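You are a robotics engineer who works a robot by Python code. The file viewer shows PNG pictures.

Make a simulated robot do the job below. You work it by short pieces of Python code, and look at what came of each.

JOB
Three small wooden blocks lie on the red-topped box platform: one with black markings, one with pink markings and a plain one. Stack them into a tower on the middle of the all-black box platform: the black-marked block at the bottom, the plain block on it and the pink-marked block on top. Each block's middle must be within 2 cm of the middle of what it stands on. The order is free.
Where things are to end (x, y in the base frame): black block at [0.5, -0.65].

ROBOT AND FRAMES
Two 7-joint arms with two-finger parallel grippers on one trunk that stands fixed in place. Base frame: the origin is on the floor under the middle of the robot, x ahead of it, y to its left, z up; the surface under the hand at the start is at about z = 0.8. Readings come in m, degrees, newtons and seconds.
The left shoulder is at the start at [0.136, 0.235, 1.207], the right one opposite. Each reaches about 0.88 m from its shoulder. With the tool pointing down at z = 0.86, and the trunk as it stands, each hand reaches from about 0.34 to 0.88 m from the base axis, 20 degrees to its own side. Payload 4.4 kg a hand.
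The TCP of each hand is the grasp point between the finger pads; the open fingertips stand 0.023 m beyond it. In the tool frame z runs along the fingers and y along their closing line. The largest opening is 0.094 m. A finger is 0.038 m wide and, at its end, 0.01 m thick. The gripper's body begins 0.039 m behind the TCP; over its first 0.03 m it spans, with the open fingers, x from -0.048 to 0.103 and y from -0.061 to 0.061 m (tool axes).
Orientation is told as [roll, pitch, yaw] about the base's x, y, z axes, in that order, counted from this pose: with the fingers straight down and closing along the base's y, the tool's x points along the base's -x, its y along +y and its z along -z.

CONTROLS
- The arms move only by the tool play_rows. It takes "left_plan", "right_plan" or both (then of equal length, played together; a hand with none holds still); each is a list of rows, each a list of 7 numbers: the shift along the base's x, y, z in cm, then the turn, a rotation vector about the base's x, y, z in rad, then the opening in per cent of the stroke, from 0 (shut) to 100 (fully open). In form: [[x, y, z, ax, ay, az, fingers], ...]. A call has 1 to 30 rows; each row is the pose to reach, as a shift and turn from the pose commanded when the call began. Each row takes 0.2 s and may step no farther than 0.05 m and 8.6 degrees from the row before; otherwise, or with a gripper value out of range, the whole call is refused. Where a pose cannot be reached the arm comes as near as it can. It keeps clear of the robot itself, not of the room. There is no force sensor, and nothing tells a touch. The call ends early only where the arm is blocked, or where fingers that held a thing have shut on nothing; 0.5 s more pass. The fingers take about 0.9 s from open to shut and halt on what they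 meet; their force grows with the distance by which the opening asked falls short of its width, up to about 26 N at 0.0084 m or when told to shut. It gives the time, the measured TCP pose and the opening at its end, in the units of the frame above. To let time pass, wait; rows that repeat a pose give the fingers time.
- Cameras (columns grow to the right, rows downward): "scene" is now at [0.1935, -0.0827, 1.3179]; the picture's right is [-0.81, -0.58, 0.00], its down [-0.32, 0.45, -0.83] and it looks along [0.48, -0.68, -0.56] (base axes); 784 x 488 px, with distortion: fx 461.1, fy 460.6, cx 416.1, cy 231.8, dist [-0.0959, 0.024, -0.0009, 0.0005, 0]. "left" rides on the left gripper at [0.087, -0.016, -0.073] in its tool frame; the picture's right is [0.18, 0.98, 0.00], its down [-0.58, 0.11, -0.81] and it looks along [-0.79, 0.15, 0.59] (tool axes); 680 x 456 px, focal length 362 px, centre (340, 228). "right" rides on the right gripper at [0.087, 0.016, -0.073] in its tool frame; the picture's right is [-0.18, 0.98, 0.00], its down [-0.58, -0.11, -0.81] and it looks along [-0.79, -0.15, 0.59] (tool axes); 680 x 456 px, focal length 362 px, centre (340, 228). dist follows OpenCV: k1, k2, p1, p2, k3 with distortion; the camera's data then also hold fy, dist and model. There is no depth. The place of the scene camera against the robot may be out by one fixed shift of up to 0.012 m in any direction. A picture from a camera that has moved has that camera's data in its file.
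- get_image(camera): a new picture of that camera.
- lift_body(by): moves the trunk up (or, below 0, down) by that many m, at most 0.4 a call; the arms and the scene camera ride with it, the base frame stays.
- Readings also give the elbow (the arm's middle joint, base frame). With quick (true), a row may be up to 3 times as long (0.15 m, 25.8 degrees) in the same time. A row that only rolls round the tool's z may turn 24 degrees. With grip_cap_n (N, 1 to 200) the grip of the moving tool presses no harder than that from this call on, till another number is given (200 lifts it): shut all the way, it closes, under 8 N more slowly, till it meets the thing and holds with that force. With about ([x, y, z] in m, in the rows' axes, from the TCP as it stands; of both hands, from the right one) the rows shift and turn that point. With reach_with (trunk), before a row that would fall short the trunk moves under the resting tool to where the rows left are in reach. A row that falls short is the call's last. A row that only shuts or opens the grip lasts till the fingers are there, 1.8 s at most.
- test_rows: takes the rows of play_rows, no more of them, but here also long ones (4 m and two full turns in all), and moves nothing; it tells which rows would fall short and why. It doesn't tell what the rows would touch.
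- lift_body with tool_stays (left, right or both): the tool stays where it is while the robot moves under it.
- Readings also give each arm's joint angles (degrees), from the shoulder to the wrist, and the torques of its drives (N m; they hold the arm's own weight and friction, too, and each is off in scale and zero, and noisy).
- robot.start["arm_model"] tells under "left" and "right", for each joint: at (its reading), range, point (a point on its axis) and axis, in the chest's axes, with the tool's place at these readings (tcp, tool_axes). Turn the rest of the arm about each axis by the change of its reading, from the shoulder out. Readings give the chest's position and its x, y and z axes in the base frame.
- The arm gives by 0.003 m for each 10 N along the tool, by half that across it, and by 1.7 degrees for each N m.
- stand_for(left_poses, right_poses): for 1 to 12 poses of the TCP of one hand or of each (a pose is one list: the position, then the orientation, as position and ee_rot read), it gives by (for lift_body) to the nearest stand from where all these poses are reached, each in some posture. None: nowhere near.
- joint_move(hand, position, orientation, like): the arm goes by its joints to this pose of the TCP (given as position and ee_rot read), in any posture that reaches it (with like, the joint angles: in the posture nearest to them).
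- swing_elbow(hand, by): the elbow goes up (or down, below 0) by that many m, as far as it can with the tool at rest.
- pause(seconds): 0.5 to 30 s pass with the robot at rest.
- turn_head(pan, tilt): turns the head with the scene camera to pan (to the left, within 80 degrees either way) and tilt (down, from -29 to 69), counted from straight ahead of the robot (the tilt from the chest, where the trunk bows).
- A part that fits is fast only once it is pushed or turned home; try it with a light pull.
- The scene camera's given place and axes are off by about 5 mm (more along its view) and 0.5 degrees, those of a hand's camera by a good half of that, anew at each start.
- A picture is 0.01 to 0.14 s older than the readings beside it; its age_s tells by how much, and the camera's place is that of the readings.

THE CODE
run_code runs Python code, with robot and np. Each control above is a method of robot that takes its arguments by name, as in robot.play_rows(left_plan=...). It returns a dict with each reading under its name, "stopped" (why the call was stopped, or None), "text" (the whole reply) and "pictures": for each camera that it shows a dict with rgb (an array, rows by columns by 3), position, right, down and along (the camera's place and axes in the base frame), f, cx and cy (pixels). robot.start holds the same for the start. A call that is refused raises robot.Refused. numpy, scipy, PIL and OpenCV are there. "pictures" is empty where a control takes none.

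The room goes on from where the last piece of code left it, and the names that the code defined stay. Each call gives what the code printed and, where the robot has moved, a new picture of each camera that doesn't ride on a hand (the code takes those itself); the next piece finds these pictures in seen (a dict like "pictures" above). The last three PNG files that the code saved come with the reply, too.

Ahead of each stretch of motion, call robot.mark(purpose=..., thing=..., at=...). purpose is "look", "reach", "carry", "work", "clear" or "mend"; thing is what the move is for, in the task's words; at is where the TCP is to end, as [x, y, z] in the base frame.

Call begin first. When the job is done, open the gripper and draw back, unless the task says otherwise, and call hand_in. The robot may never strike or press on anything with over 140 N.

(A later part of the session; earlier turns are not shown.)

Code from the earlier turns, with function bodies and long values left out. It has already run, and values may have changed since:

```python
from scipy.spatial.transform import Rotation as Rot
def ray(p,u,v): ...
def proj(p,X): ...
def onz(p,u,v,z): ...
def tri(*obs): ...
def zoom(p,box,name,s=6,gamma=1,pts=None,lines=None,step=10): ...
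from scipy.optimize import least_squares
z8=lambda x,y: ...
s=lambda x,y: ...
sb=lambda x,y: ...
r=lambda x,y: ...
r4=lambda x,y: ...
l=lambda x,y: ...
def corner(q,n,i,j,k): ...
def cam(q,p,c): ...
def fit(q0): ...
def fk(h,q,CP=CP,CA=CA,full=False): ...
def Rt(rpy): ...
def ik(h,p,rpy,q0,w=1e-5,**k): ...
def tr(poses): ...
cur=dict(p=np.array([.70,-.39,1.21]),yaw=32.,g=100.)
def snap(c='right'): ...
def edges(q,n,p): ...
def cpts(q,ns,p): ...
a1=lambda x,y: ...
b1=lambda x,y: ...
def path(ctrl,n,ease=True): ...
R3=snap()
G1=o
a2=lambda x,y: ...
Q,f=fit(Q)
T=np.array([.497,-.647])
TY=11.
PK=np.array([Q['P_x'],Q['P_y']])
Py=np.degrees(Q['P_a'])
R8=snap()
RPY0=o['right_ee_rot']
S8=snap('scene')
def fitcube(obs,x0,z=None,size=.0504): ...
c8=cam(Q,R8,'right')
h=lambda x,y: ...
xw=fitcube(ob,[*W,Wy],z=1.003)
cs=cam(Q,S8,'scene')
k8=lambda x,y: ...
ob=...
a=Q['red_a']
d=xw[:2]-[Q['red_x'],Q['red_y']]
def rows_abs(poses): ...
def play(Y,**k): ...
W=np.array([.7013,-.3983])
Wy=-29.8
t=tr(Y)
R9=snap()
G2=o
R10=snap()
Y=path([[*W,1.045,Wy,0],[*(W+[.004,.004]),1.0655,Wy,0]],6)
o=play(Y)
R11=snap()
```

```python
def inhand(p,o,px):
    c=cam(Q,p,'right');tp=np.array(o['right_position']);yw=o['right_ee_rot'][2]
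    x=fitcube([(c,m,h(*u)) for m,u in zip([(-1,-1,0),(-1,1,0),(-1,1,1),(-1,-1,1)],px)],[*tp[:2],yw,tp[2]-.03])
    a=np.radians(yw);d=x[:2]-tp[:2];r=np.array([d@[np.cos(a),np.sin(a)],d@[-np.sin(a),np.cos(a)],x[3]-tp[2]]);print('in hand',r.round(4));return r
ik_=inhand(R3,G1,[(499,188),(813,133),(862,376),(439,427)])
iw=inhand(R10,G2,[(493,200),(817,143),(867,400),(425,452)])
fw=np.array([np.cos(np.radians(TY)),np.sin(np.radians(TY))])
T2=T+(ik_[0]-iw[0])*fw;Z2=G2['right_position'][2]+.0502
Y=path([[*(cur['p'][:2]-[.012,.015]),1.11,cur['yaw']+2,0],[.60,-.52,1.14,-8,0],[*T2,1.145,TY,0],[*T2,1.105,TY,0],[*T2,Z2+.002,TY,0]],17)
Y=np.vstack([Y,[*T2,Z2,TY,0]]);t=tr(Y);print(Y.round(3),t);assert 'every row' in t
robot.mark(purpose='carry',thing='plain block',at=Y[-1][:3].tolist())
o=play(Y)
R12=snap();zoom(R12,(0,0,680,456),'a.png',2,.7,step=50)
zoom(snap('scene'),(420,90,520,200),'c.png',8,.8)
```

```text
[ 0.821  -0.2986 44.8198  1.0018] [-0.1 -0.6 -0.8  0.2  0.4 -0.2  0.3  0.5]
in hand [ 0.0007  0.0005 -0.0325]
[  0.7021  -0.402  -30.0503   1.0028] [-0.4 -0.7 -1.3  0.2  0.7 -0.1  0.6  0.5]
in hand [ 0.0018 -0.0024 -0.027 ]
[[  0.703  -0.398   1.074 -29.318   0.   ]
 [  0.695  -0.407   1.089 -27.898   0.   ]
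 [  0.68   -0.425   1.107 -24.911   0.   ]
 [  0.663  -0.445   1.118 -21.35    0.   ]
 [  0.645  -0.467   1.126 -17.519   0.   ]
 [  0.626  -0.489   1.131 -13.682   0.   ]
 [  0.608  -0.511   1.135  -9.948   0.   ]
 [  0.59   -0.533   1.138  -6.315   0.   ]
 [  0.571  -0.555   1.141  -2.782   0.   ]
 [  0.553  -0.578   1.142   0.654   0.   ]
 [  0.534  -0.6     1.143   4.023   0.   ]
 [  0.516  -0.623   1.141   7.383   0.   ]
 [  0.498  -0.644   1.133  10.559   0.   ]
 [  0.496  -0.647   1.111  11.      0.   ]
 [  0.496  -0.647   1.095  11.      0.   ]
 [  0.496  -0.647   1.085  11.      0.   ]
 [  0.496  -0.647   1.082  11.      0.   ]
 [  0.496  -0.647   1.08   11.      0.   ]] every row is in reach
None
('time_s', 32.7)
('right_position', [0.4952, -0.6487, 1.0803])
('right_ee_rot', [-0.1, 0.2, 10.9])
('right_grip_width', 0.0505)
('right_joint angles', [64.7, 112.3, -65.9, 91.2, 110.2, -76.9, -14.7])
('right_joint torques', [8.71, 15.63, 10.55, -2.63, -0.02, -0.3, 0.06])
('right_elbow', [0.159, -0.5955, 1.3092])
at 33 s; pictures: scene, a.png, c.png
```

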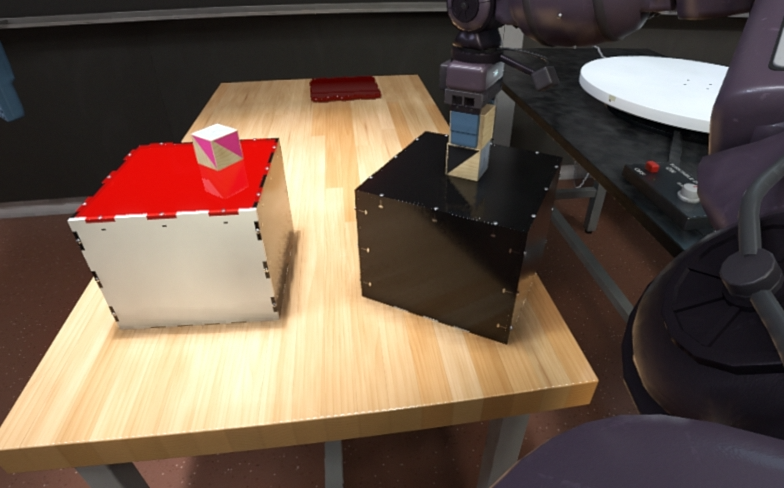

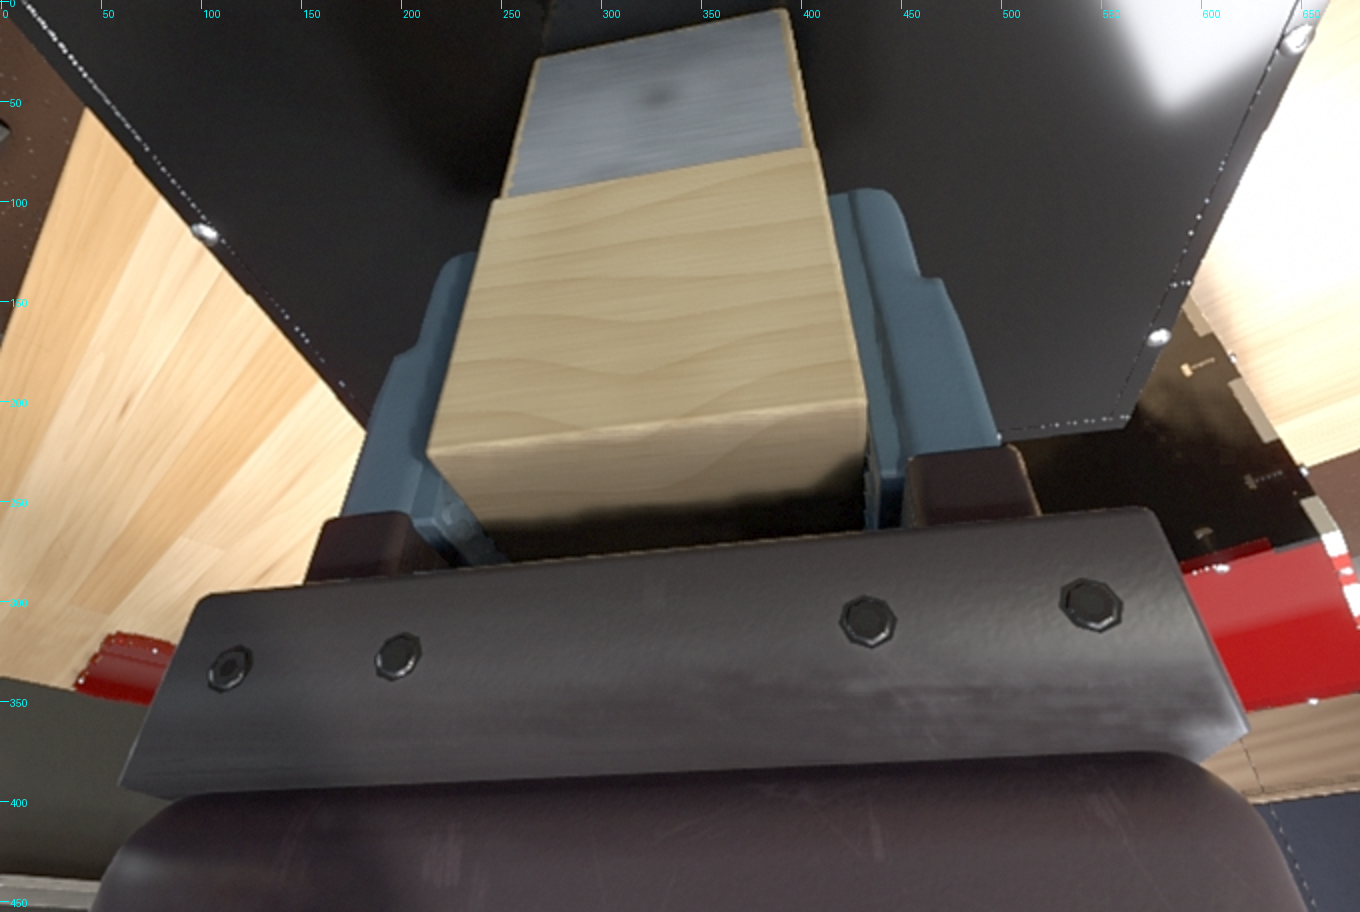

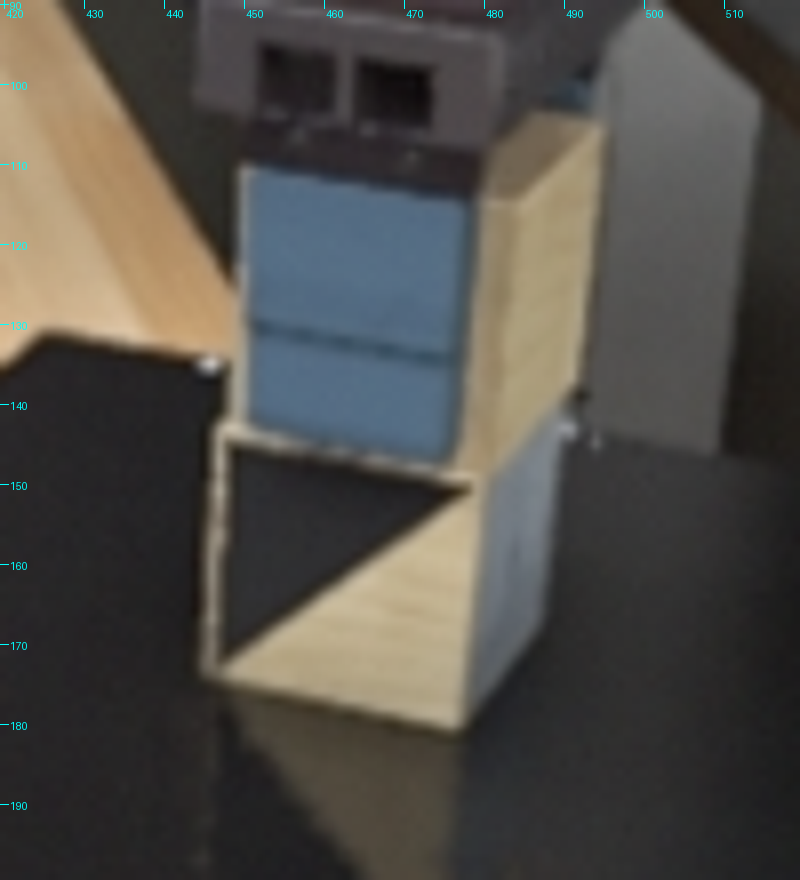

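```python
PK=np.array([.8315,-.441]);Py=4.2;PIT=-8.
cur['g']=100.
Y=path([[*cur['p'][:2],1.175,TY,100],[.66,-.545,1.165,8,100],[*(PK-[.006,0]),1.125,Py,100],[*(PK-[.003,0]),1.07,Py,100],[*PK,1.0325,Py,100]],19)
Y=np.c_[Y,np.interp(np.arange(19),[2,12],[0,PIT])];t=tr(Y);print(Y.round(3),t)
t2=tr(list(Y)+[[*(PK-[.01,.01]),1.11,Py,0,PIT],[.66,-.545,1.18,8,0,PIT],[*T,1.19,TY,0,PIT],[*T,1.133,TY,0,PIT],[*T,1.23,TY,100,PIT],[.48,-.58,1.26,TY,100,PIT]]);print(t2)
assert 'every row' in t and 'every row' in t2
robot.mark(purpose='clear',thing='plain block',at=cur['p'].tolist())
o=play([[*cur['p'],cur['yaw'],100]]);R13=snap()
assert o['right_grip_width']>.085
robot.mark(purpose='reach',thing='pink-marked block',at=Y[-1][:3].tolist())
o=play(Y)
R14=snap();zoom(R13,(0,0,680,456),'b.png',1,.7,step=50);zoom(R14,(0,0,680,456),'a.png',2,.7,pts=cpts(Q,['P'],cam(Q,R14,'right')),step=50)
```

```text
[[  0.496  -0.647   1.091  10.994 100.      0.   ]
 [  0.499  -0.645   1.113  10.943 100.      0.   ]
 [  0.511  -0.638   1.143  10.721 100.      0.   ]
 [  0.534  -0.624   1.163  10.306 100.     -0.8  ]
 [  0.562  -0.606   1.17    9.798 100.     -1.6  ]
 [  0.59   -0.589   1.169   9.276 100.     -2.4  ]
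 [  0.619  -0.571   1.167   8.735 100.     -3.2  ]
 [  0.647  -0.553   1.163   8.173 100.     -4.   ]
 [  0.675  -0.535   1.159   7.59  100.     -4.8  ]
 [  0.703  -0.518   1.154   6.988 100.     -5.6  ]
 [  0.731  -0.5     1.148   6.366 100.     -6.4  ]
 [  0.759  -0.483   1.141   5.729 100.     -7.2  ]
 [  0.786  -0.466   1.132   5.103 100.     -8.   ]
 [  0.812  -0.45    1.119   4.512 100.     -8.   ]
 [  0.827  -0.441   1.092   4.2   100.     -8.   ]
 [  0.829  -0.441   1.066   4.2   100.     -8.   ]
 [  0.83   -0.441   1.047   4.2   100.     -8.   ]
 [  0.831  -0.441   1.036   4.2   100.     -8.   ]
 [  0.832  -0.441   1.032   4.2   100.     -8.   ]] every row is in reach
every row is in reach
None
('time_s', 33.6)
('right_position', [0.4964, -0.6485, 1.0797])
('right_ee_rot', [-0.1, 0.3, 10.9])
('right_grip_width', 0.0938)
('right_joint angles', [64.6, 112.3, -66.0, 91.3, 110.0, -76.8, -14.6])
('right_joint torques', [9.72, 16.39, 11.09, -2.8, 0.01, -0.25, -0.02])
('right_elbow', [0.1605, -0.5973, 1.3099])
None
('time_s', 37.8)
('right_position', [0.8311, -0.4419, 1.0323])
('right_ee_rot', [-0.2, -7.9, 4.4])
('right_grip_width', 0.0938)
('right_joint angles', [88.7, 52.6, -62.0, 36.0, 84.2, -83.7, -2.6])
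('right_joint torques', [29.31, 11.31, 7.61, 1.36, -0.06, -0.03, -0.02])
('right_elbow', [0.4642, -0.4221, 1.1862])
at 38 s; pictures: scene, b.png, a.png
```

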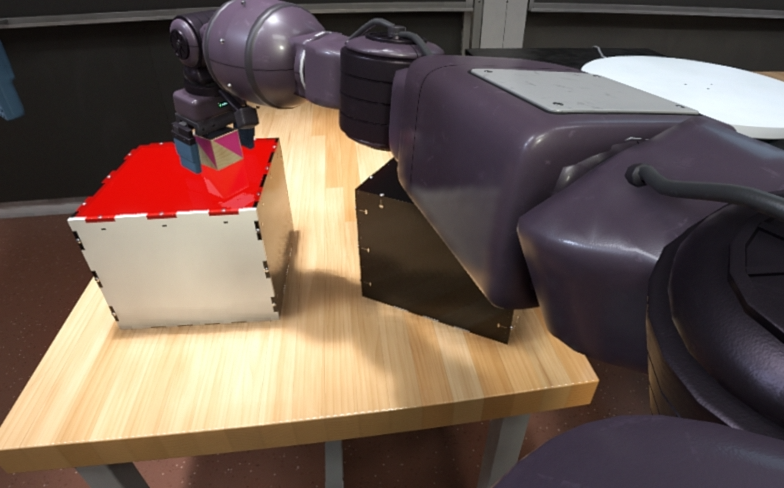

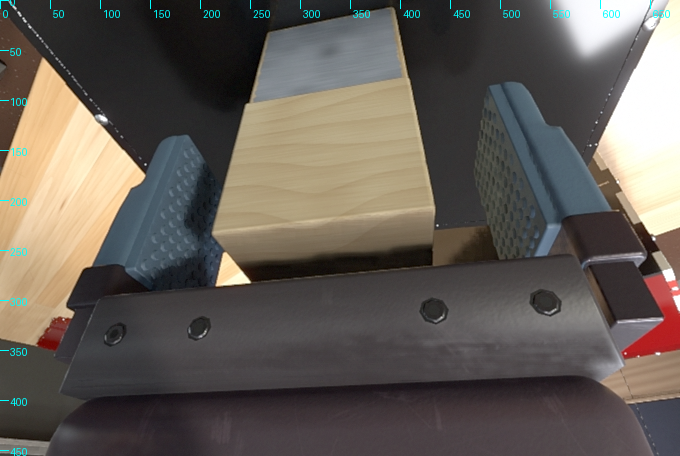

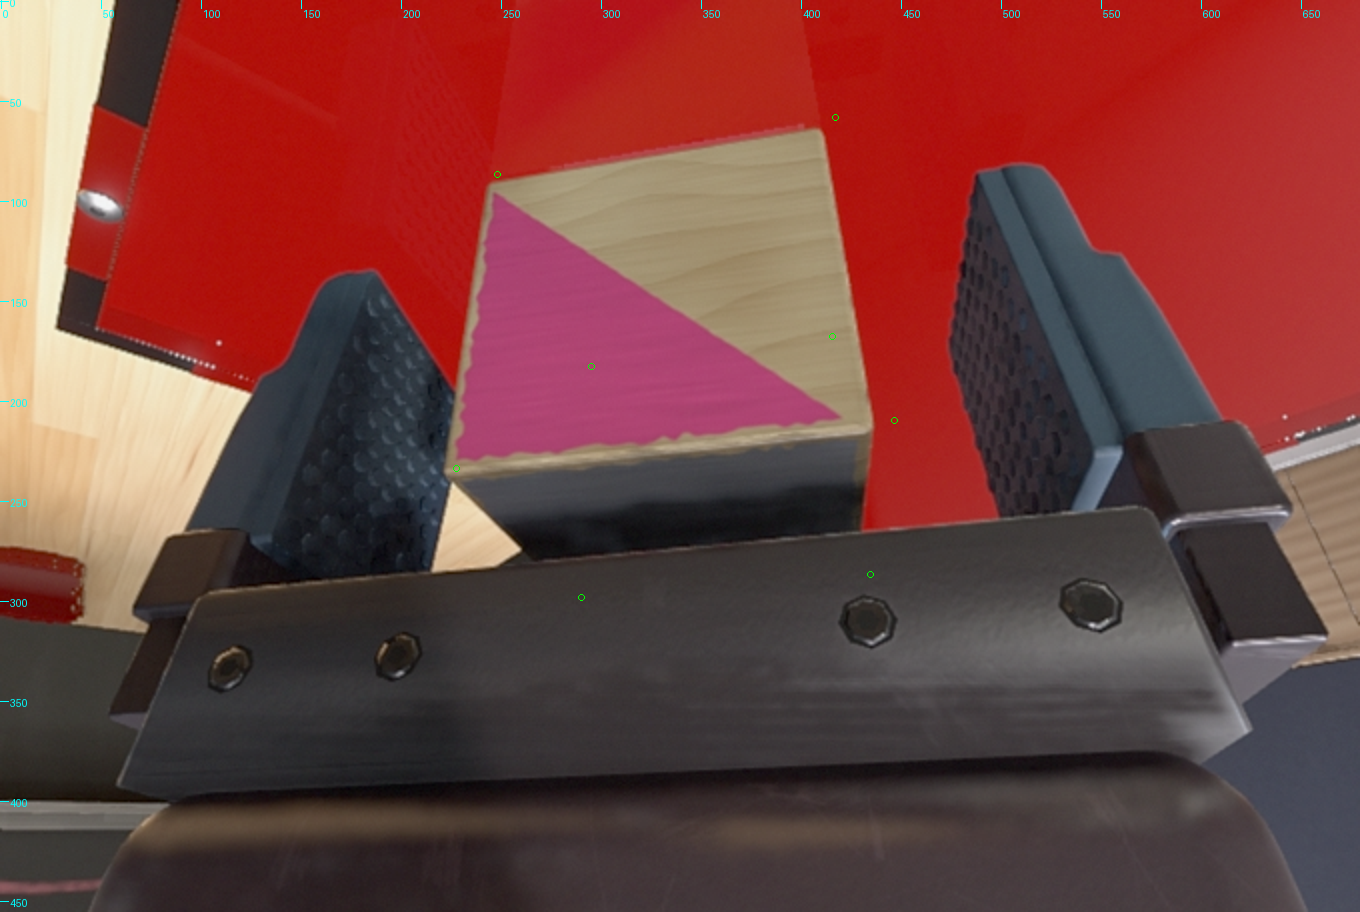

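```python
o=play([[*cur['p'],cur['yaw'],0,PIT]]);G3=o;R15=snap()
assert .046<o['right_grip_width']<.054
ip=inhand(R14,G3,[(488,183),(823,127),(874,425),(443,473)])
Z3=G3['right_position'][2]+.101
T3=np.array([.4965,-.647])+(ik_[0]-ip[0])*fw
Y=path([[*(PK-[.004,.002]),1.105,Py,0],[.67,-.54,1.175,8,0],[*T3,1.2,TY,0],[*T3,Z3+.018,TY,0]],19)
Y=np.c_[Y,np.full(len(Y),PIT)];t=tr(Y);print(Y.round(3),t);assert 'every row' in t
robot.mark(purpose='carry',thing='pink-marked block',at=[*T3.tolist(),Z3])
o=play(Y)
R16=snap();zoom(R16,(0,0,680,456),'a.png',2,.7,step=50)
S16=snap('scene');zoom(S16,(420,50,520,200),'c.png',8,.8)
```

```text
None
('time_s', 39.4)
('right_position', [0.8312, -0.4421, 1.0318])
('right_ee_rot', [-0.2, -7.9, 4.4])
('right_grip_width', 0.0505)
('right_joint angles', [88.7, 52.6, -61.9, 36.0, 84.3, -83.7, -2.7])
('right_joint torques', [29.89, 11.22, 7.43, 1.55, -0.07, -0.13, 0.02])
('right_elbow', [0.4642, -0.4221, 1.1862])
[ 0.8335 -0.4428  3.899   1.0024] [-0.1 -0.7 -1.3 -0.6  0.2  0.8  0.9  0.2]
in hand [ 0.0023 -0.0009 -0.0294]
[[ 0.831 -0.442  1.043  4.209  0.    -8.   ]
 [ 0.826 -0.444  1.062  4.289  0.    -8.   ]
 [ 0.814 -0.452  1.089  4.561  0.    -8.   ]
 [ 0.796 -0.463  1.11   4.981  0.    -8.   ]
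 [ 0.774 -0.476  1.127  5.494  0.    -8.   ]
 [ 0.751 -0.49   1.139  6.057  0.    -8.   ]
 [ 0.726 -0.505  1.149  6.631  0.    -8.   ]
 [ 0.702 -0.521  1.159  7.184  0.    -8.   ]
 [ 0.677 -0.536  1.167  7.716  0.    -8.   ]
 [ 0.652 -0.551  1.174  8.227  0.    -8.   ]
 [ 0.626 -0.567  1.18   8.715  0.    -8.   ]
 [ 0.601 -0.582  1.185  9.182  0.    -8.   ]
 [ 0.575 -0.598  1.188  9.627  0.    -8.   ]
 [ 0.549 -0.614  1.19  10.07   0.    -8.   ]
 [ 0.524 -0.63   1.187 10.51   0.    -8.   ]
 [ 0.505 -0.641  1.177 10.822  0.    -8.   ]
 [ 0.497 -0.646  1.164 10.967  0.    -8.   ]
 [ 0.495 -0.647  1.154 10.998  0.    -8.   ]
 [ 0.495 -0.647  1.151 11.     0.    -8.   ]] every row is in reach
None
('time_s', 43.6)
('right_position', [0.4957, -0.6475, 1.1497])
('right_ee_rot', [0.0, -7.9, 11.0])
('right_grip_width', 0.0505)
('right_joint angles', [68.0, 117.5, -62.6, 91.4, 114.8, -77.0, -17.1])
('right_joint torques', [8.23, 15.08, 11.29, -3.01, -0.12, -0.1, 0.05])
('right_elbow', [0.1315, -0.5913, 1.3299])
at 44 s; pictures: scene, a.png, c.png
```

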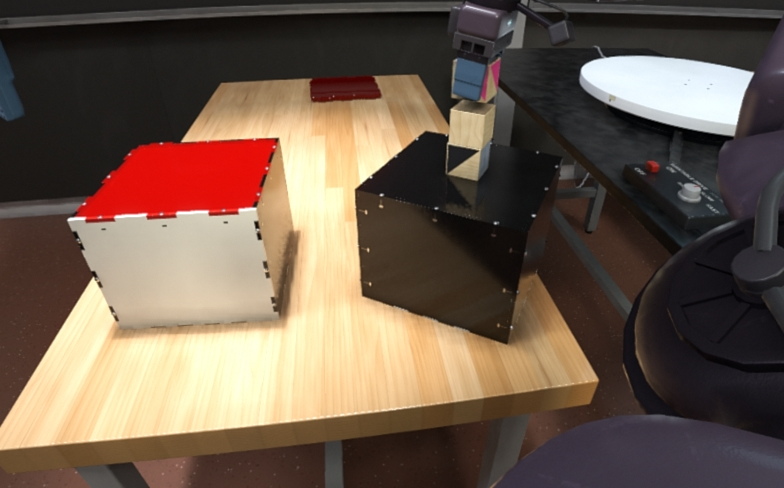

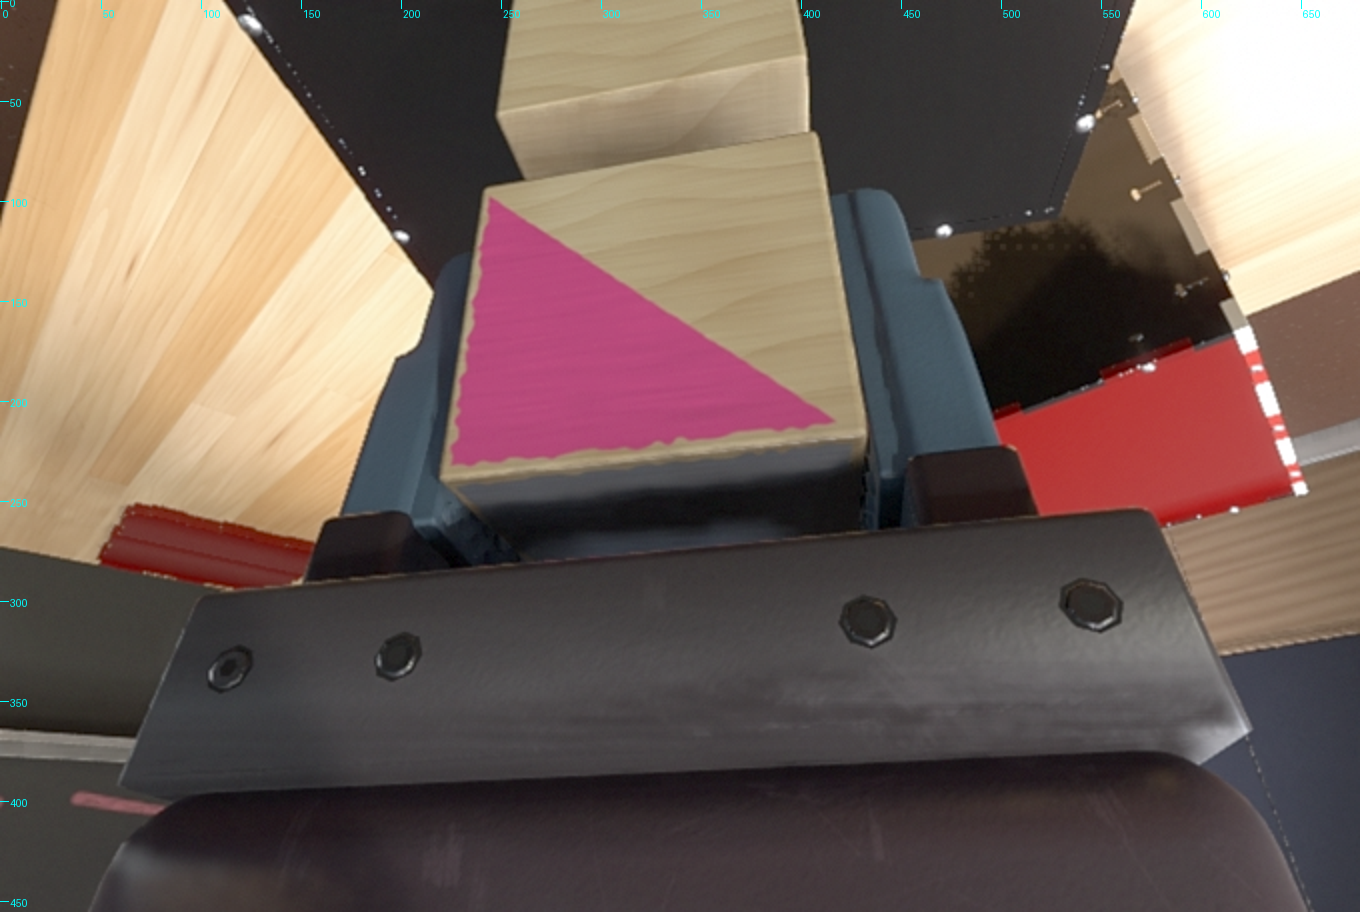

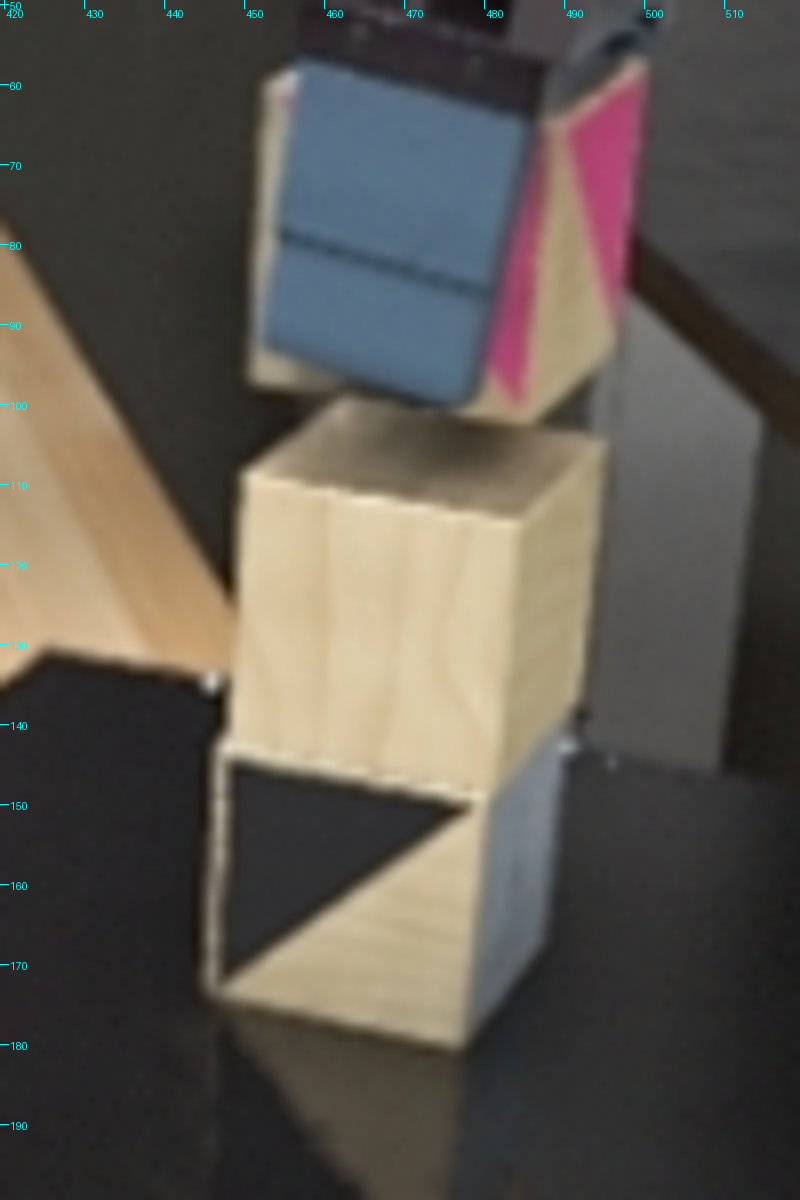

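```python
Y=np.array([[*T3,Z3+d,TY,0,PIT] for d in(.014,.008,.004,.0018,.0007)])
robot.mark(purpose='carry',thing='pink-marked block',at=Y[-1][:3].tolist())
o=play(Y)
R17=snap();zoom(R17,(0,0,680,456),'a.png',2,.7,step=50)
zoom(snap('scene'),(420,50,520,200),'c.png',8,.8)
```

```text
None
('time_s', 44.9)
('right_position', [0.4937, -0.6468, 1.1339])
('right_ee_rot', [-0.1, -7.8, 11.1])
('right_grip_width', 0.0505)
('right_joint angles', [67.0, 117.4, -63.8, 92.6, 114.8, -74.4, -17.0])
('right_joint torques', [7.92, 15.87, 10.94, -3.16, 0.11, -0.13, -0.01])
('right_elbow', [0.1334, -0.5885, 1.3309])
at 45 s; pictures: scene, a.png, c.png
```

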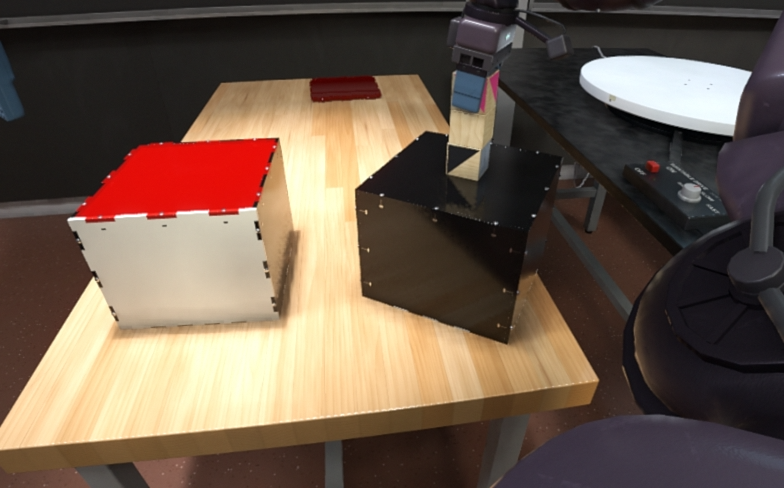

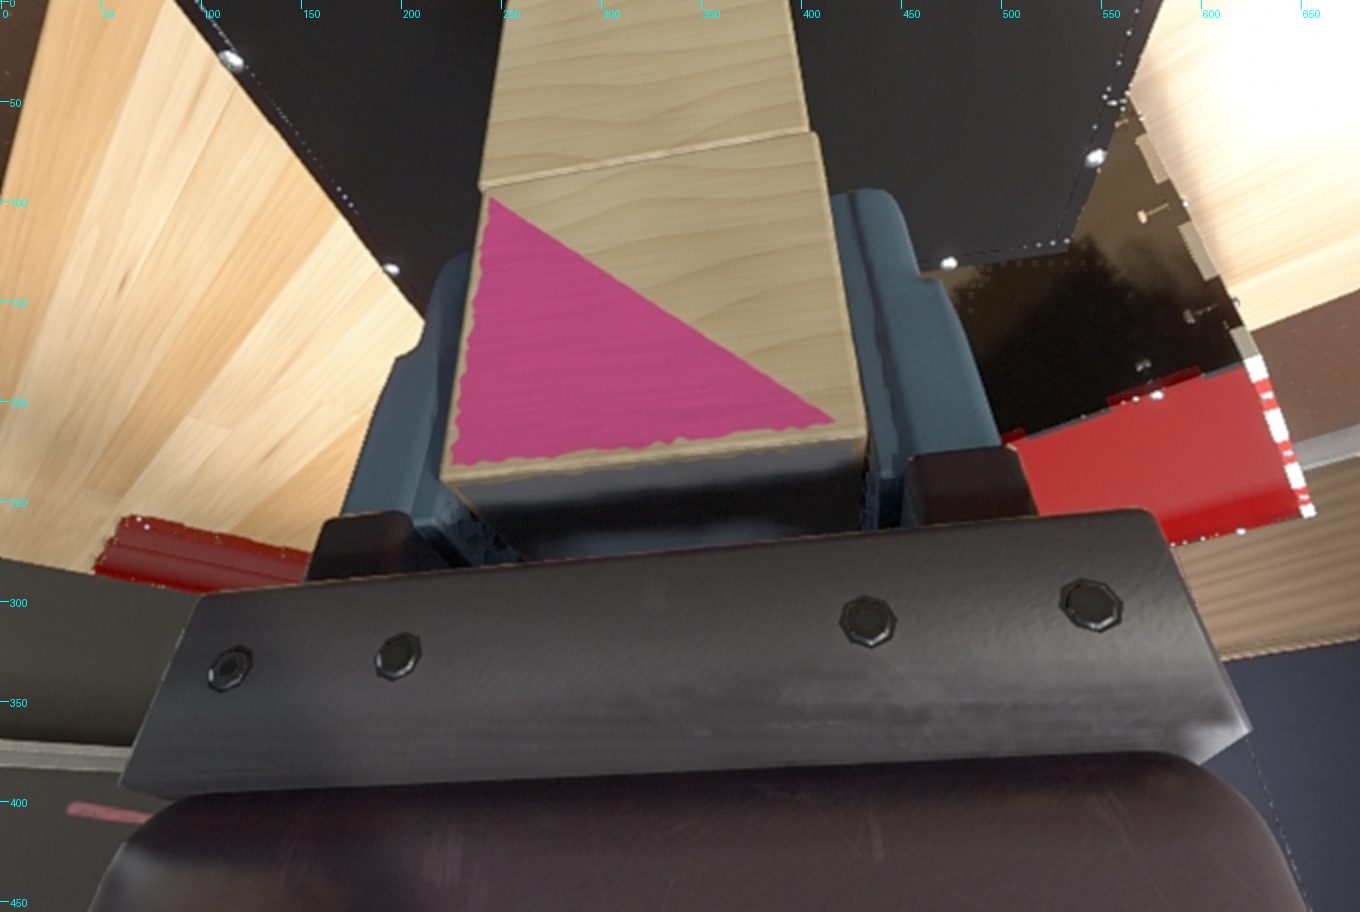

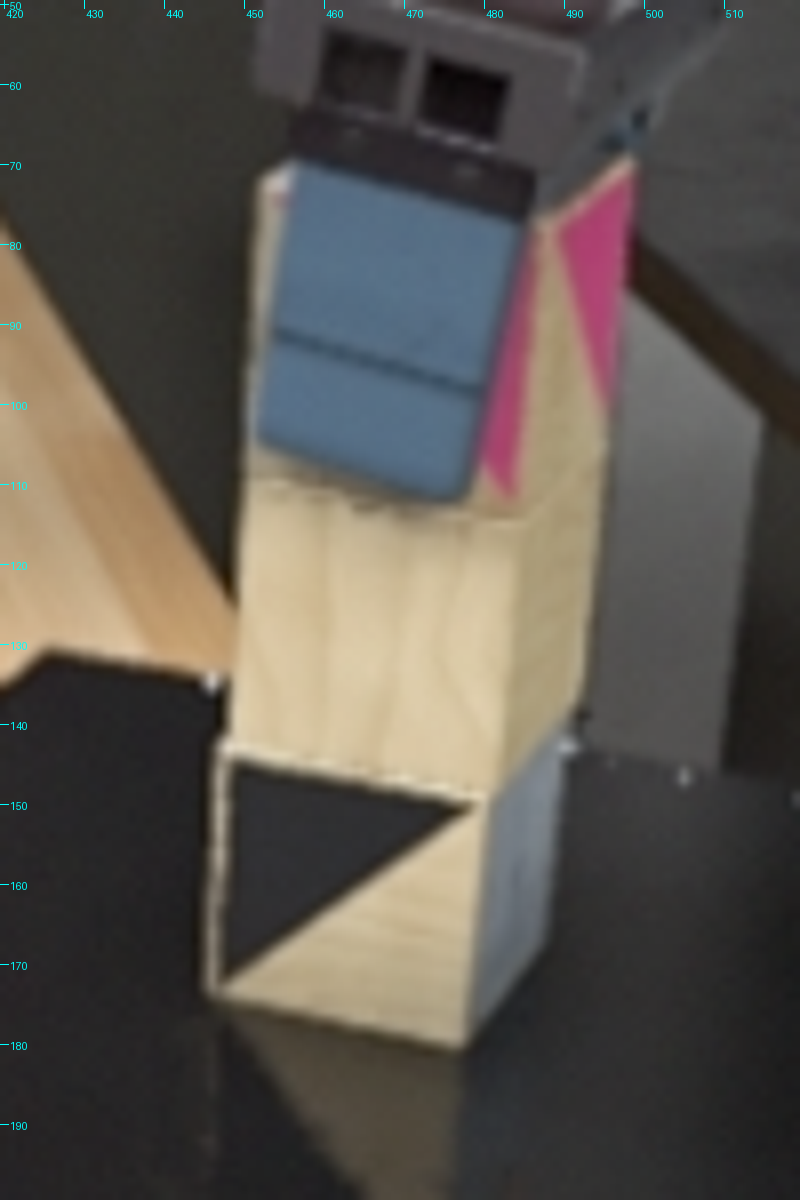

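```python
cur['g']=100.
Y=path([[*T3,1.21,TY,100],[*(T3-.04*fw),1.27,TY,100]],9);Y=np.c_[Y,np.full(len(Y),PIT)];t=tr(Y);print(t);assert 'every row' in t
robot.mark(purpose='clear',thing='pink-marked block',at=Y[-1][:3].tolist())
o=play([[*cur['p'],cur['yaw'],100,PIT]])
assert o['right_grip_width']>.085
o=play(Y)
R18=snap();zoom(R18,(0,0,680,456),'a.png',1,.7,step=50)
S18=snap('scene');zoom(S18,(420,50,520,200),'c.png',8,.8)
```

```text
every row is in reach
None
('time_s', 45.9)
('right_position', [0.4959, -0.6473, 1.1324])
('right_ee_rot', [-0.1, -7.8, 11.0])
('right_grip_width', 0.094)
('right_joint angles', [67.0, 117.3, -63.8, 92.3, 114.8, -74.5, -17.1])
('right_joint torques', [8.15, 15.23, 11.14, -3.03, -0.02, -0.11, 0.02])
('right_elbow', [0.1339, -0.5908, 1.3305])
None
('time_s', 48.1)
('right_position', [0.4559, -0.6549, 1.2706])
('right_ee_rot', [-0.1, -7.9, 11.0])
('right_grip_width', 0.094)
('right_joint angles', [75.8, 121.6, -54.7, 86.6, 115.4, -94.7, -18.8])
('right_joint torques', [6.61, 11.86, 11.13, -2.87, -0.07, -0.2, -0.02])
('right_elbow', [0.1043, -0.582, 1.3447])
at 48 s; pictures: scene, a.png, c.png
```

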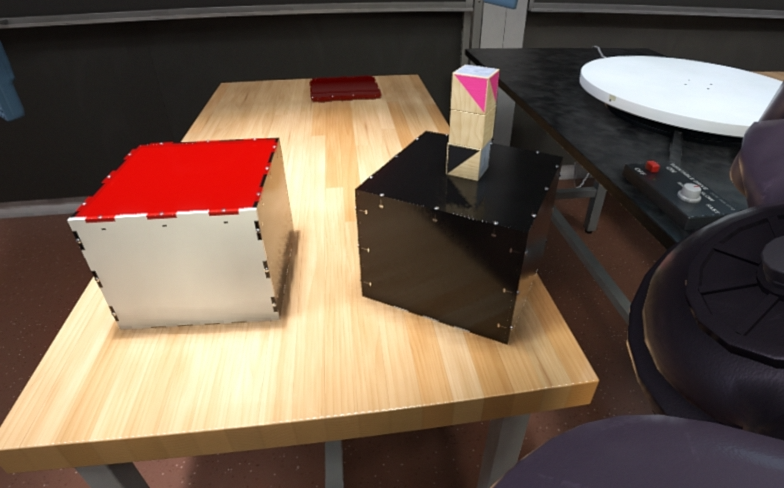

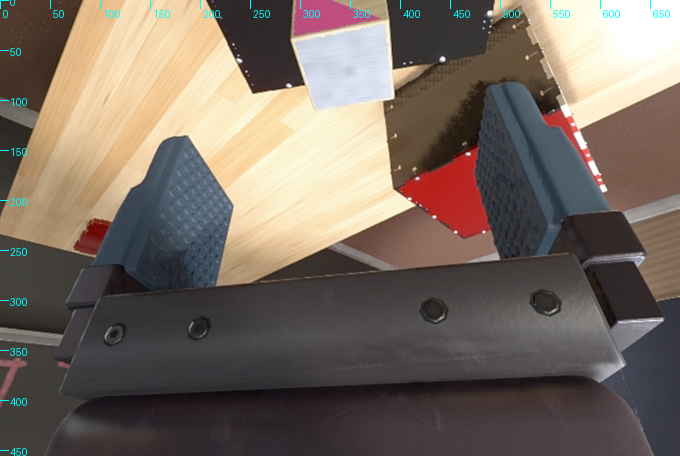

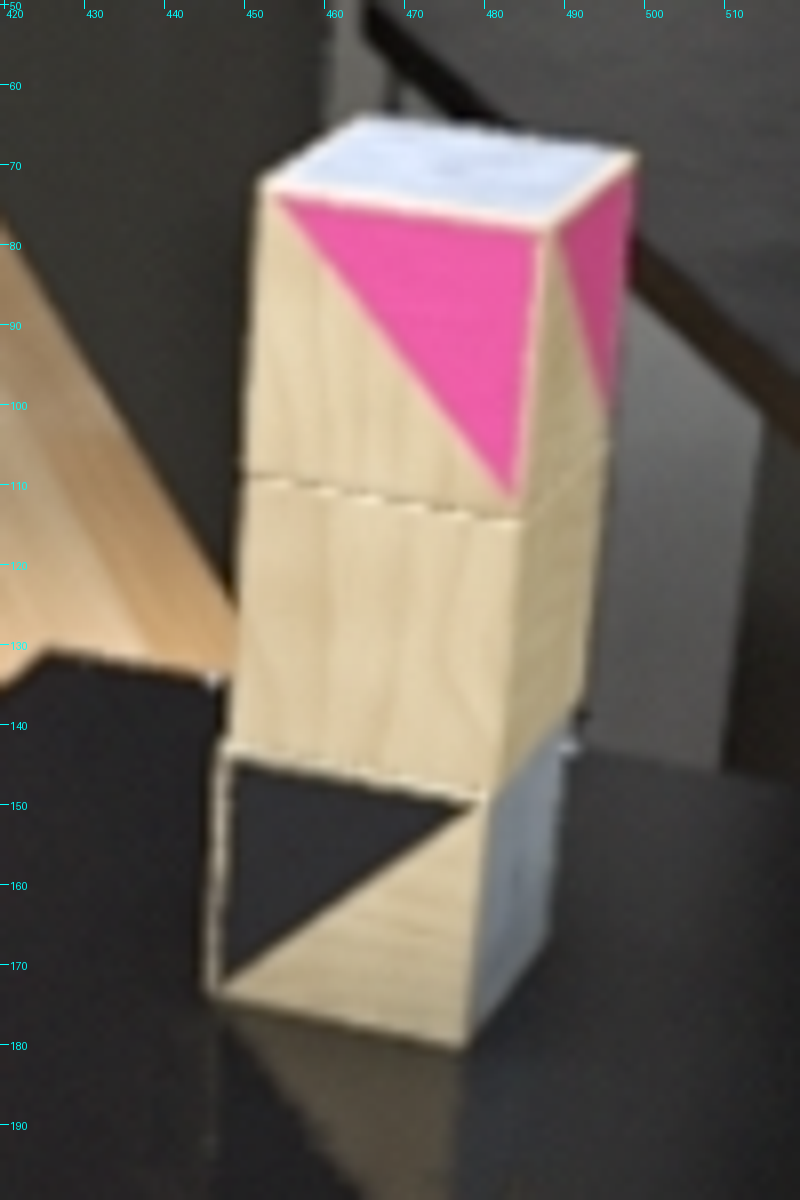

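```python
cs=cam(Q,S18,'scene');k8=lambda x,y:np.array([420+x/8-.5,50+y/8-.5])
ms=[(1,1,1),(-1,1,1),(-1,-1,1),(1,1,0),(-1,1,0),(-1,-1,0)]
for n,z,px in(('black',1.003,[(216,742),(484,800),None,(204,992),(464,1050),(548,935)]),('plain',1.0535,[(243,470),(521,519),(606,440),(228,739),(498,794),(583,694)]),('pink',1.104,[(257,183),(548,222),(638,152),(243,472),(520,516),(608,438)])):
    print(n,end=' ');fitcube([(cs,m,k8(*u)) for m,u in zip(ms,px) if u],[*T,11],z=z)
print('platform',Q['blk_x'],Q['blk_y'])
```

```text
black [ 0.4981 -0.6476 10.5303] [ 0.6  0.2  0.  -0.5  0.4 -0.  -0.5 -0.2 -0.5  0.7]
plain [ 0.4972 -0.6498 10.3148] [ 0.3  0.3 -0.1  0.1  0.3 -0.5  0.4  0.1 -0.5 -0.2 -0.4  0.3]
pink [ 0.4975 -0.6499 10.2062] [ 0.4 -0.1 -0.2  0.2 -0.2  0.3  0.2 -0.1 -0.1  0.4 -0.1 -0.4]
platform 0.4963005885543315 -0.6449581021170214
at 48 s; pictures: none, as the robot has not moved
```

Request:
hand_in()

```text
Handed in.
```

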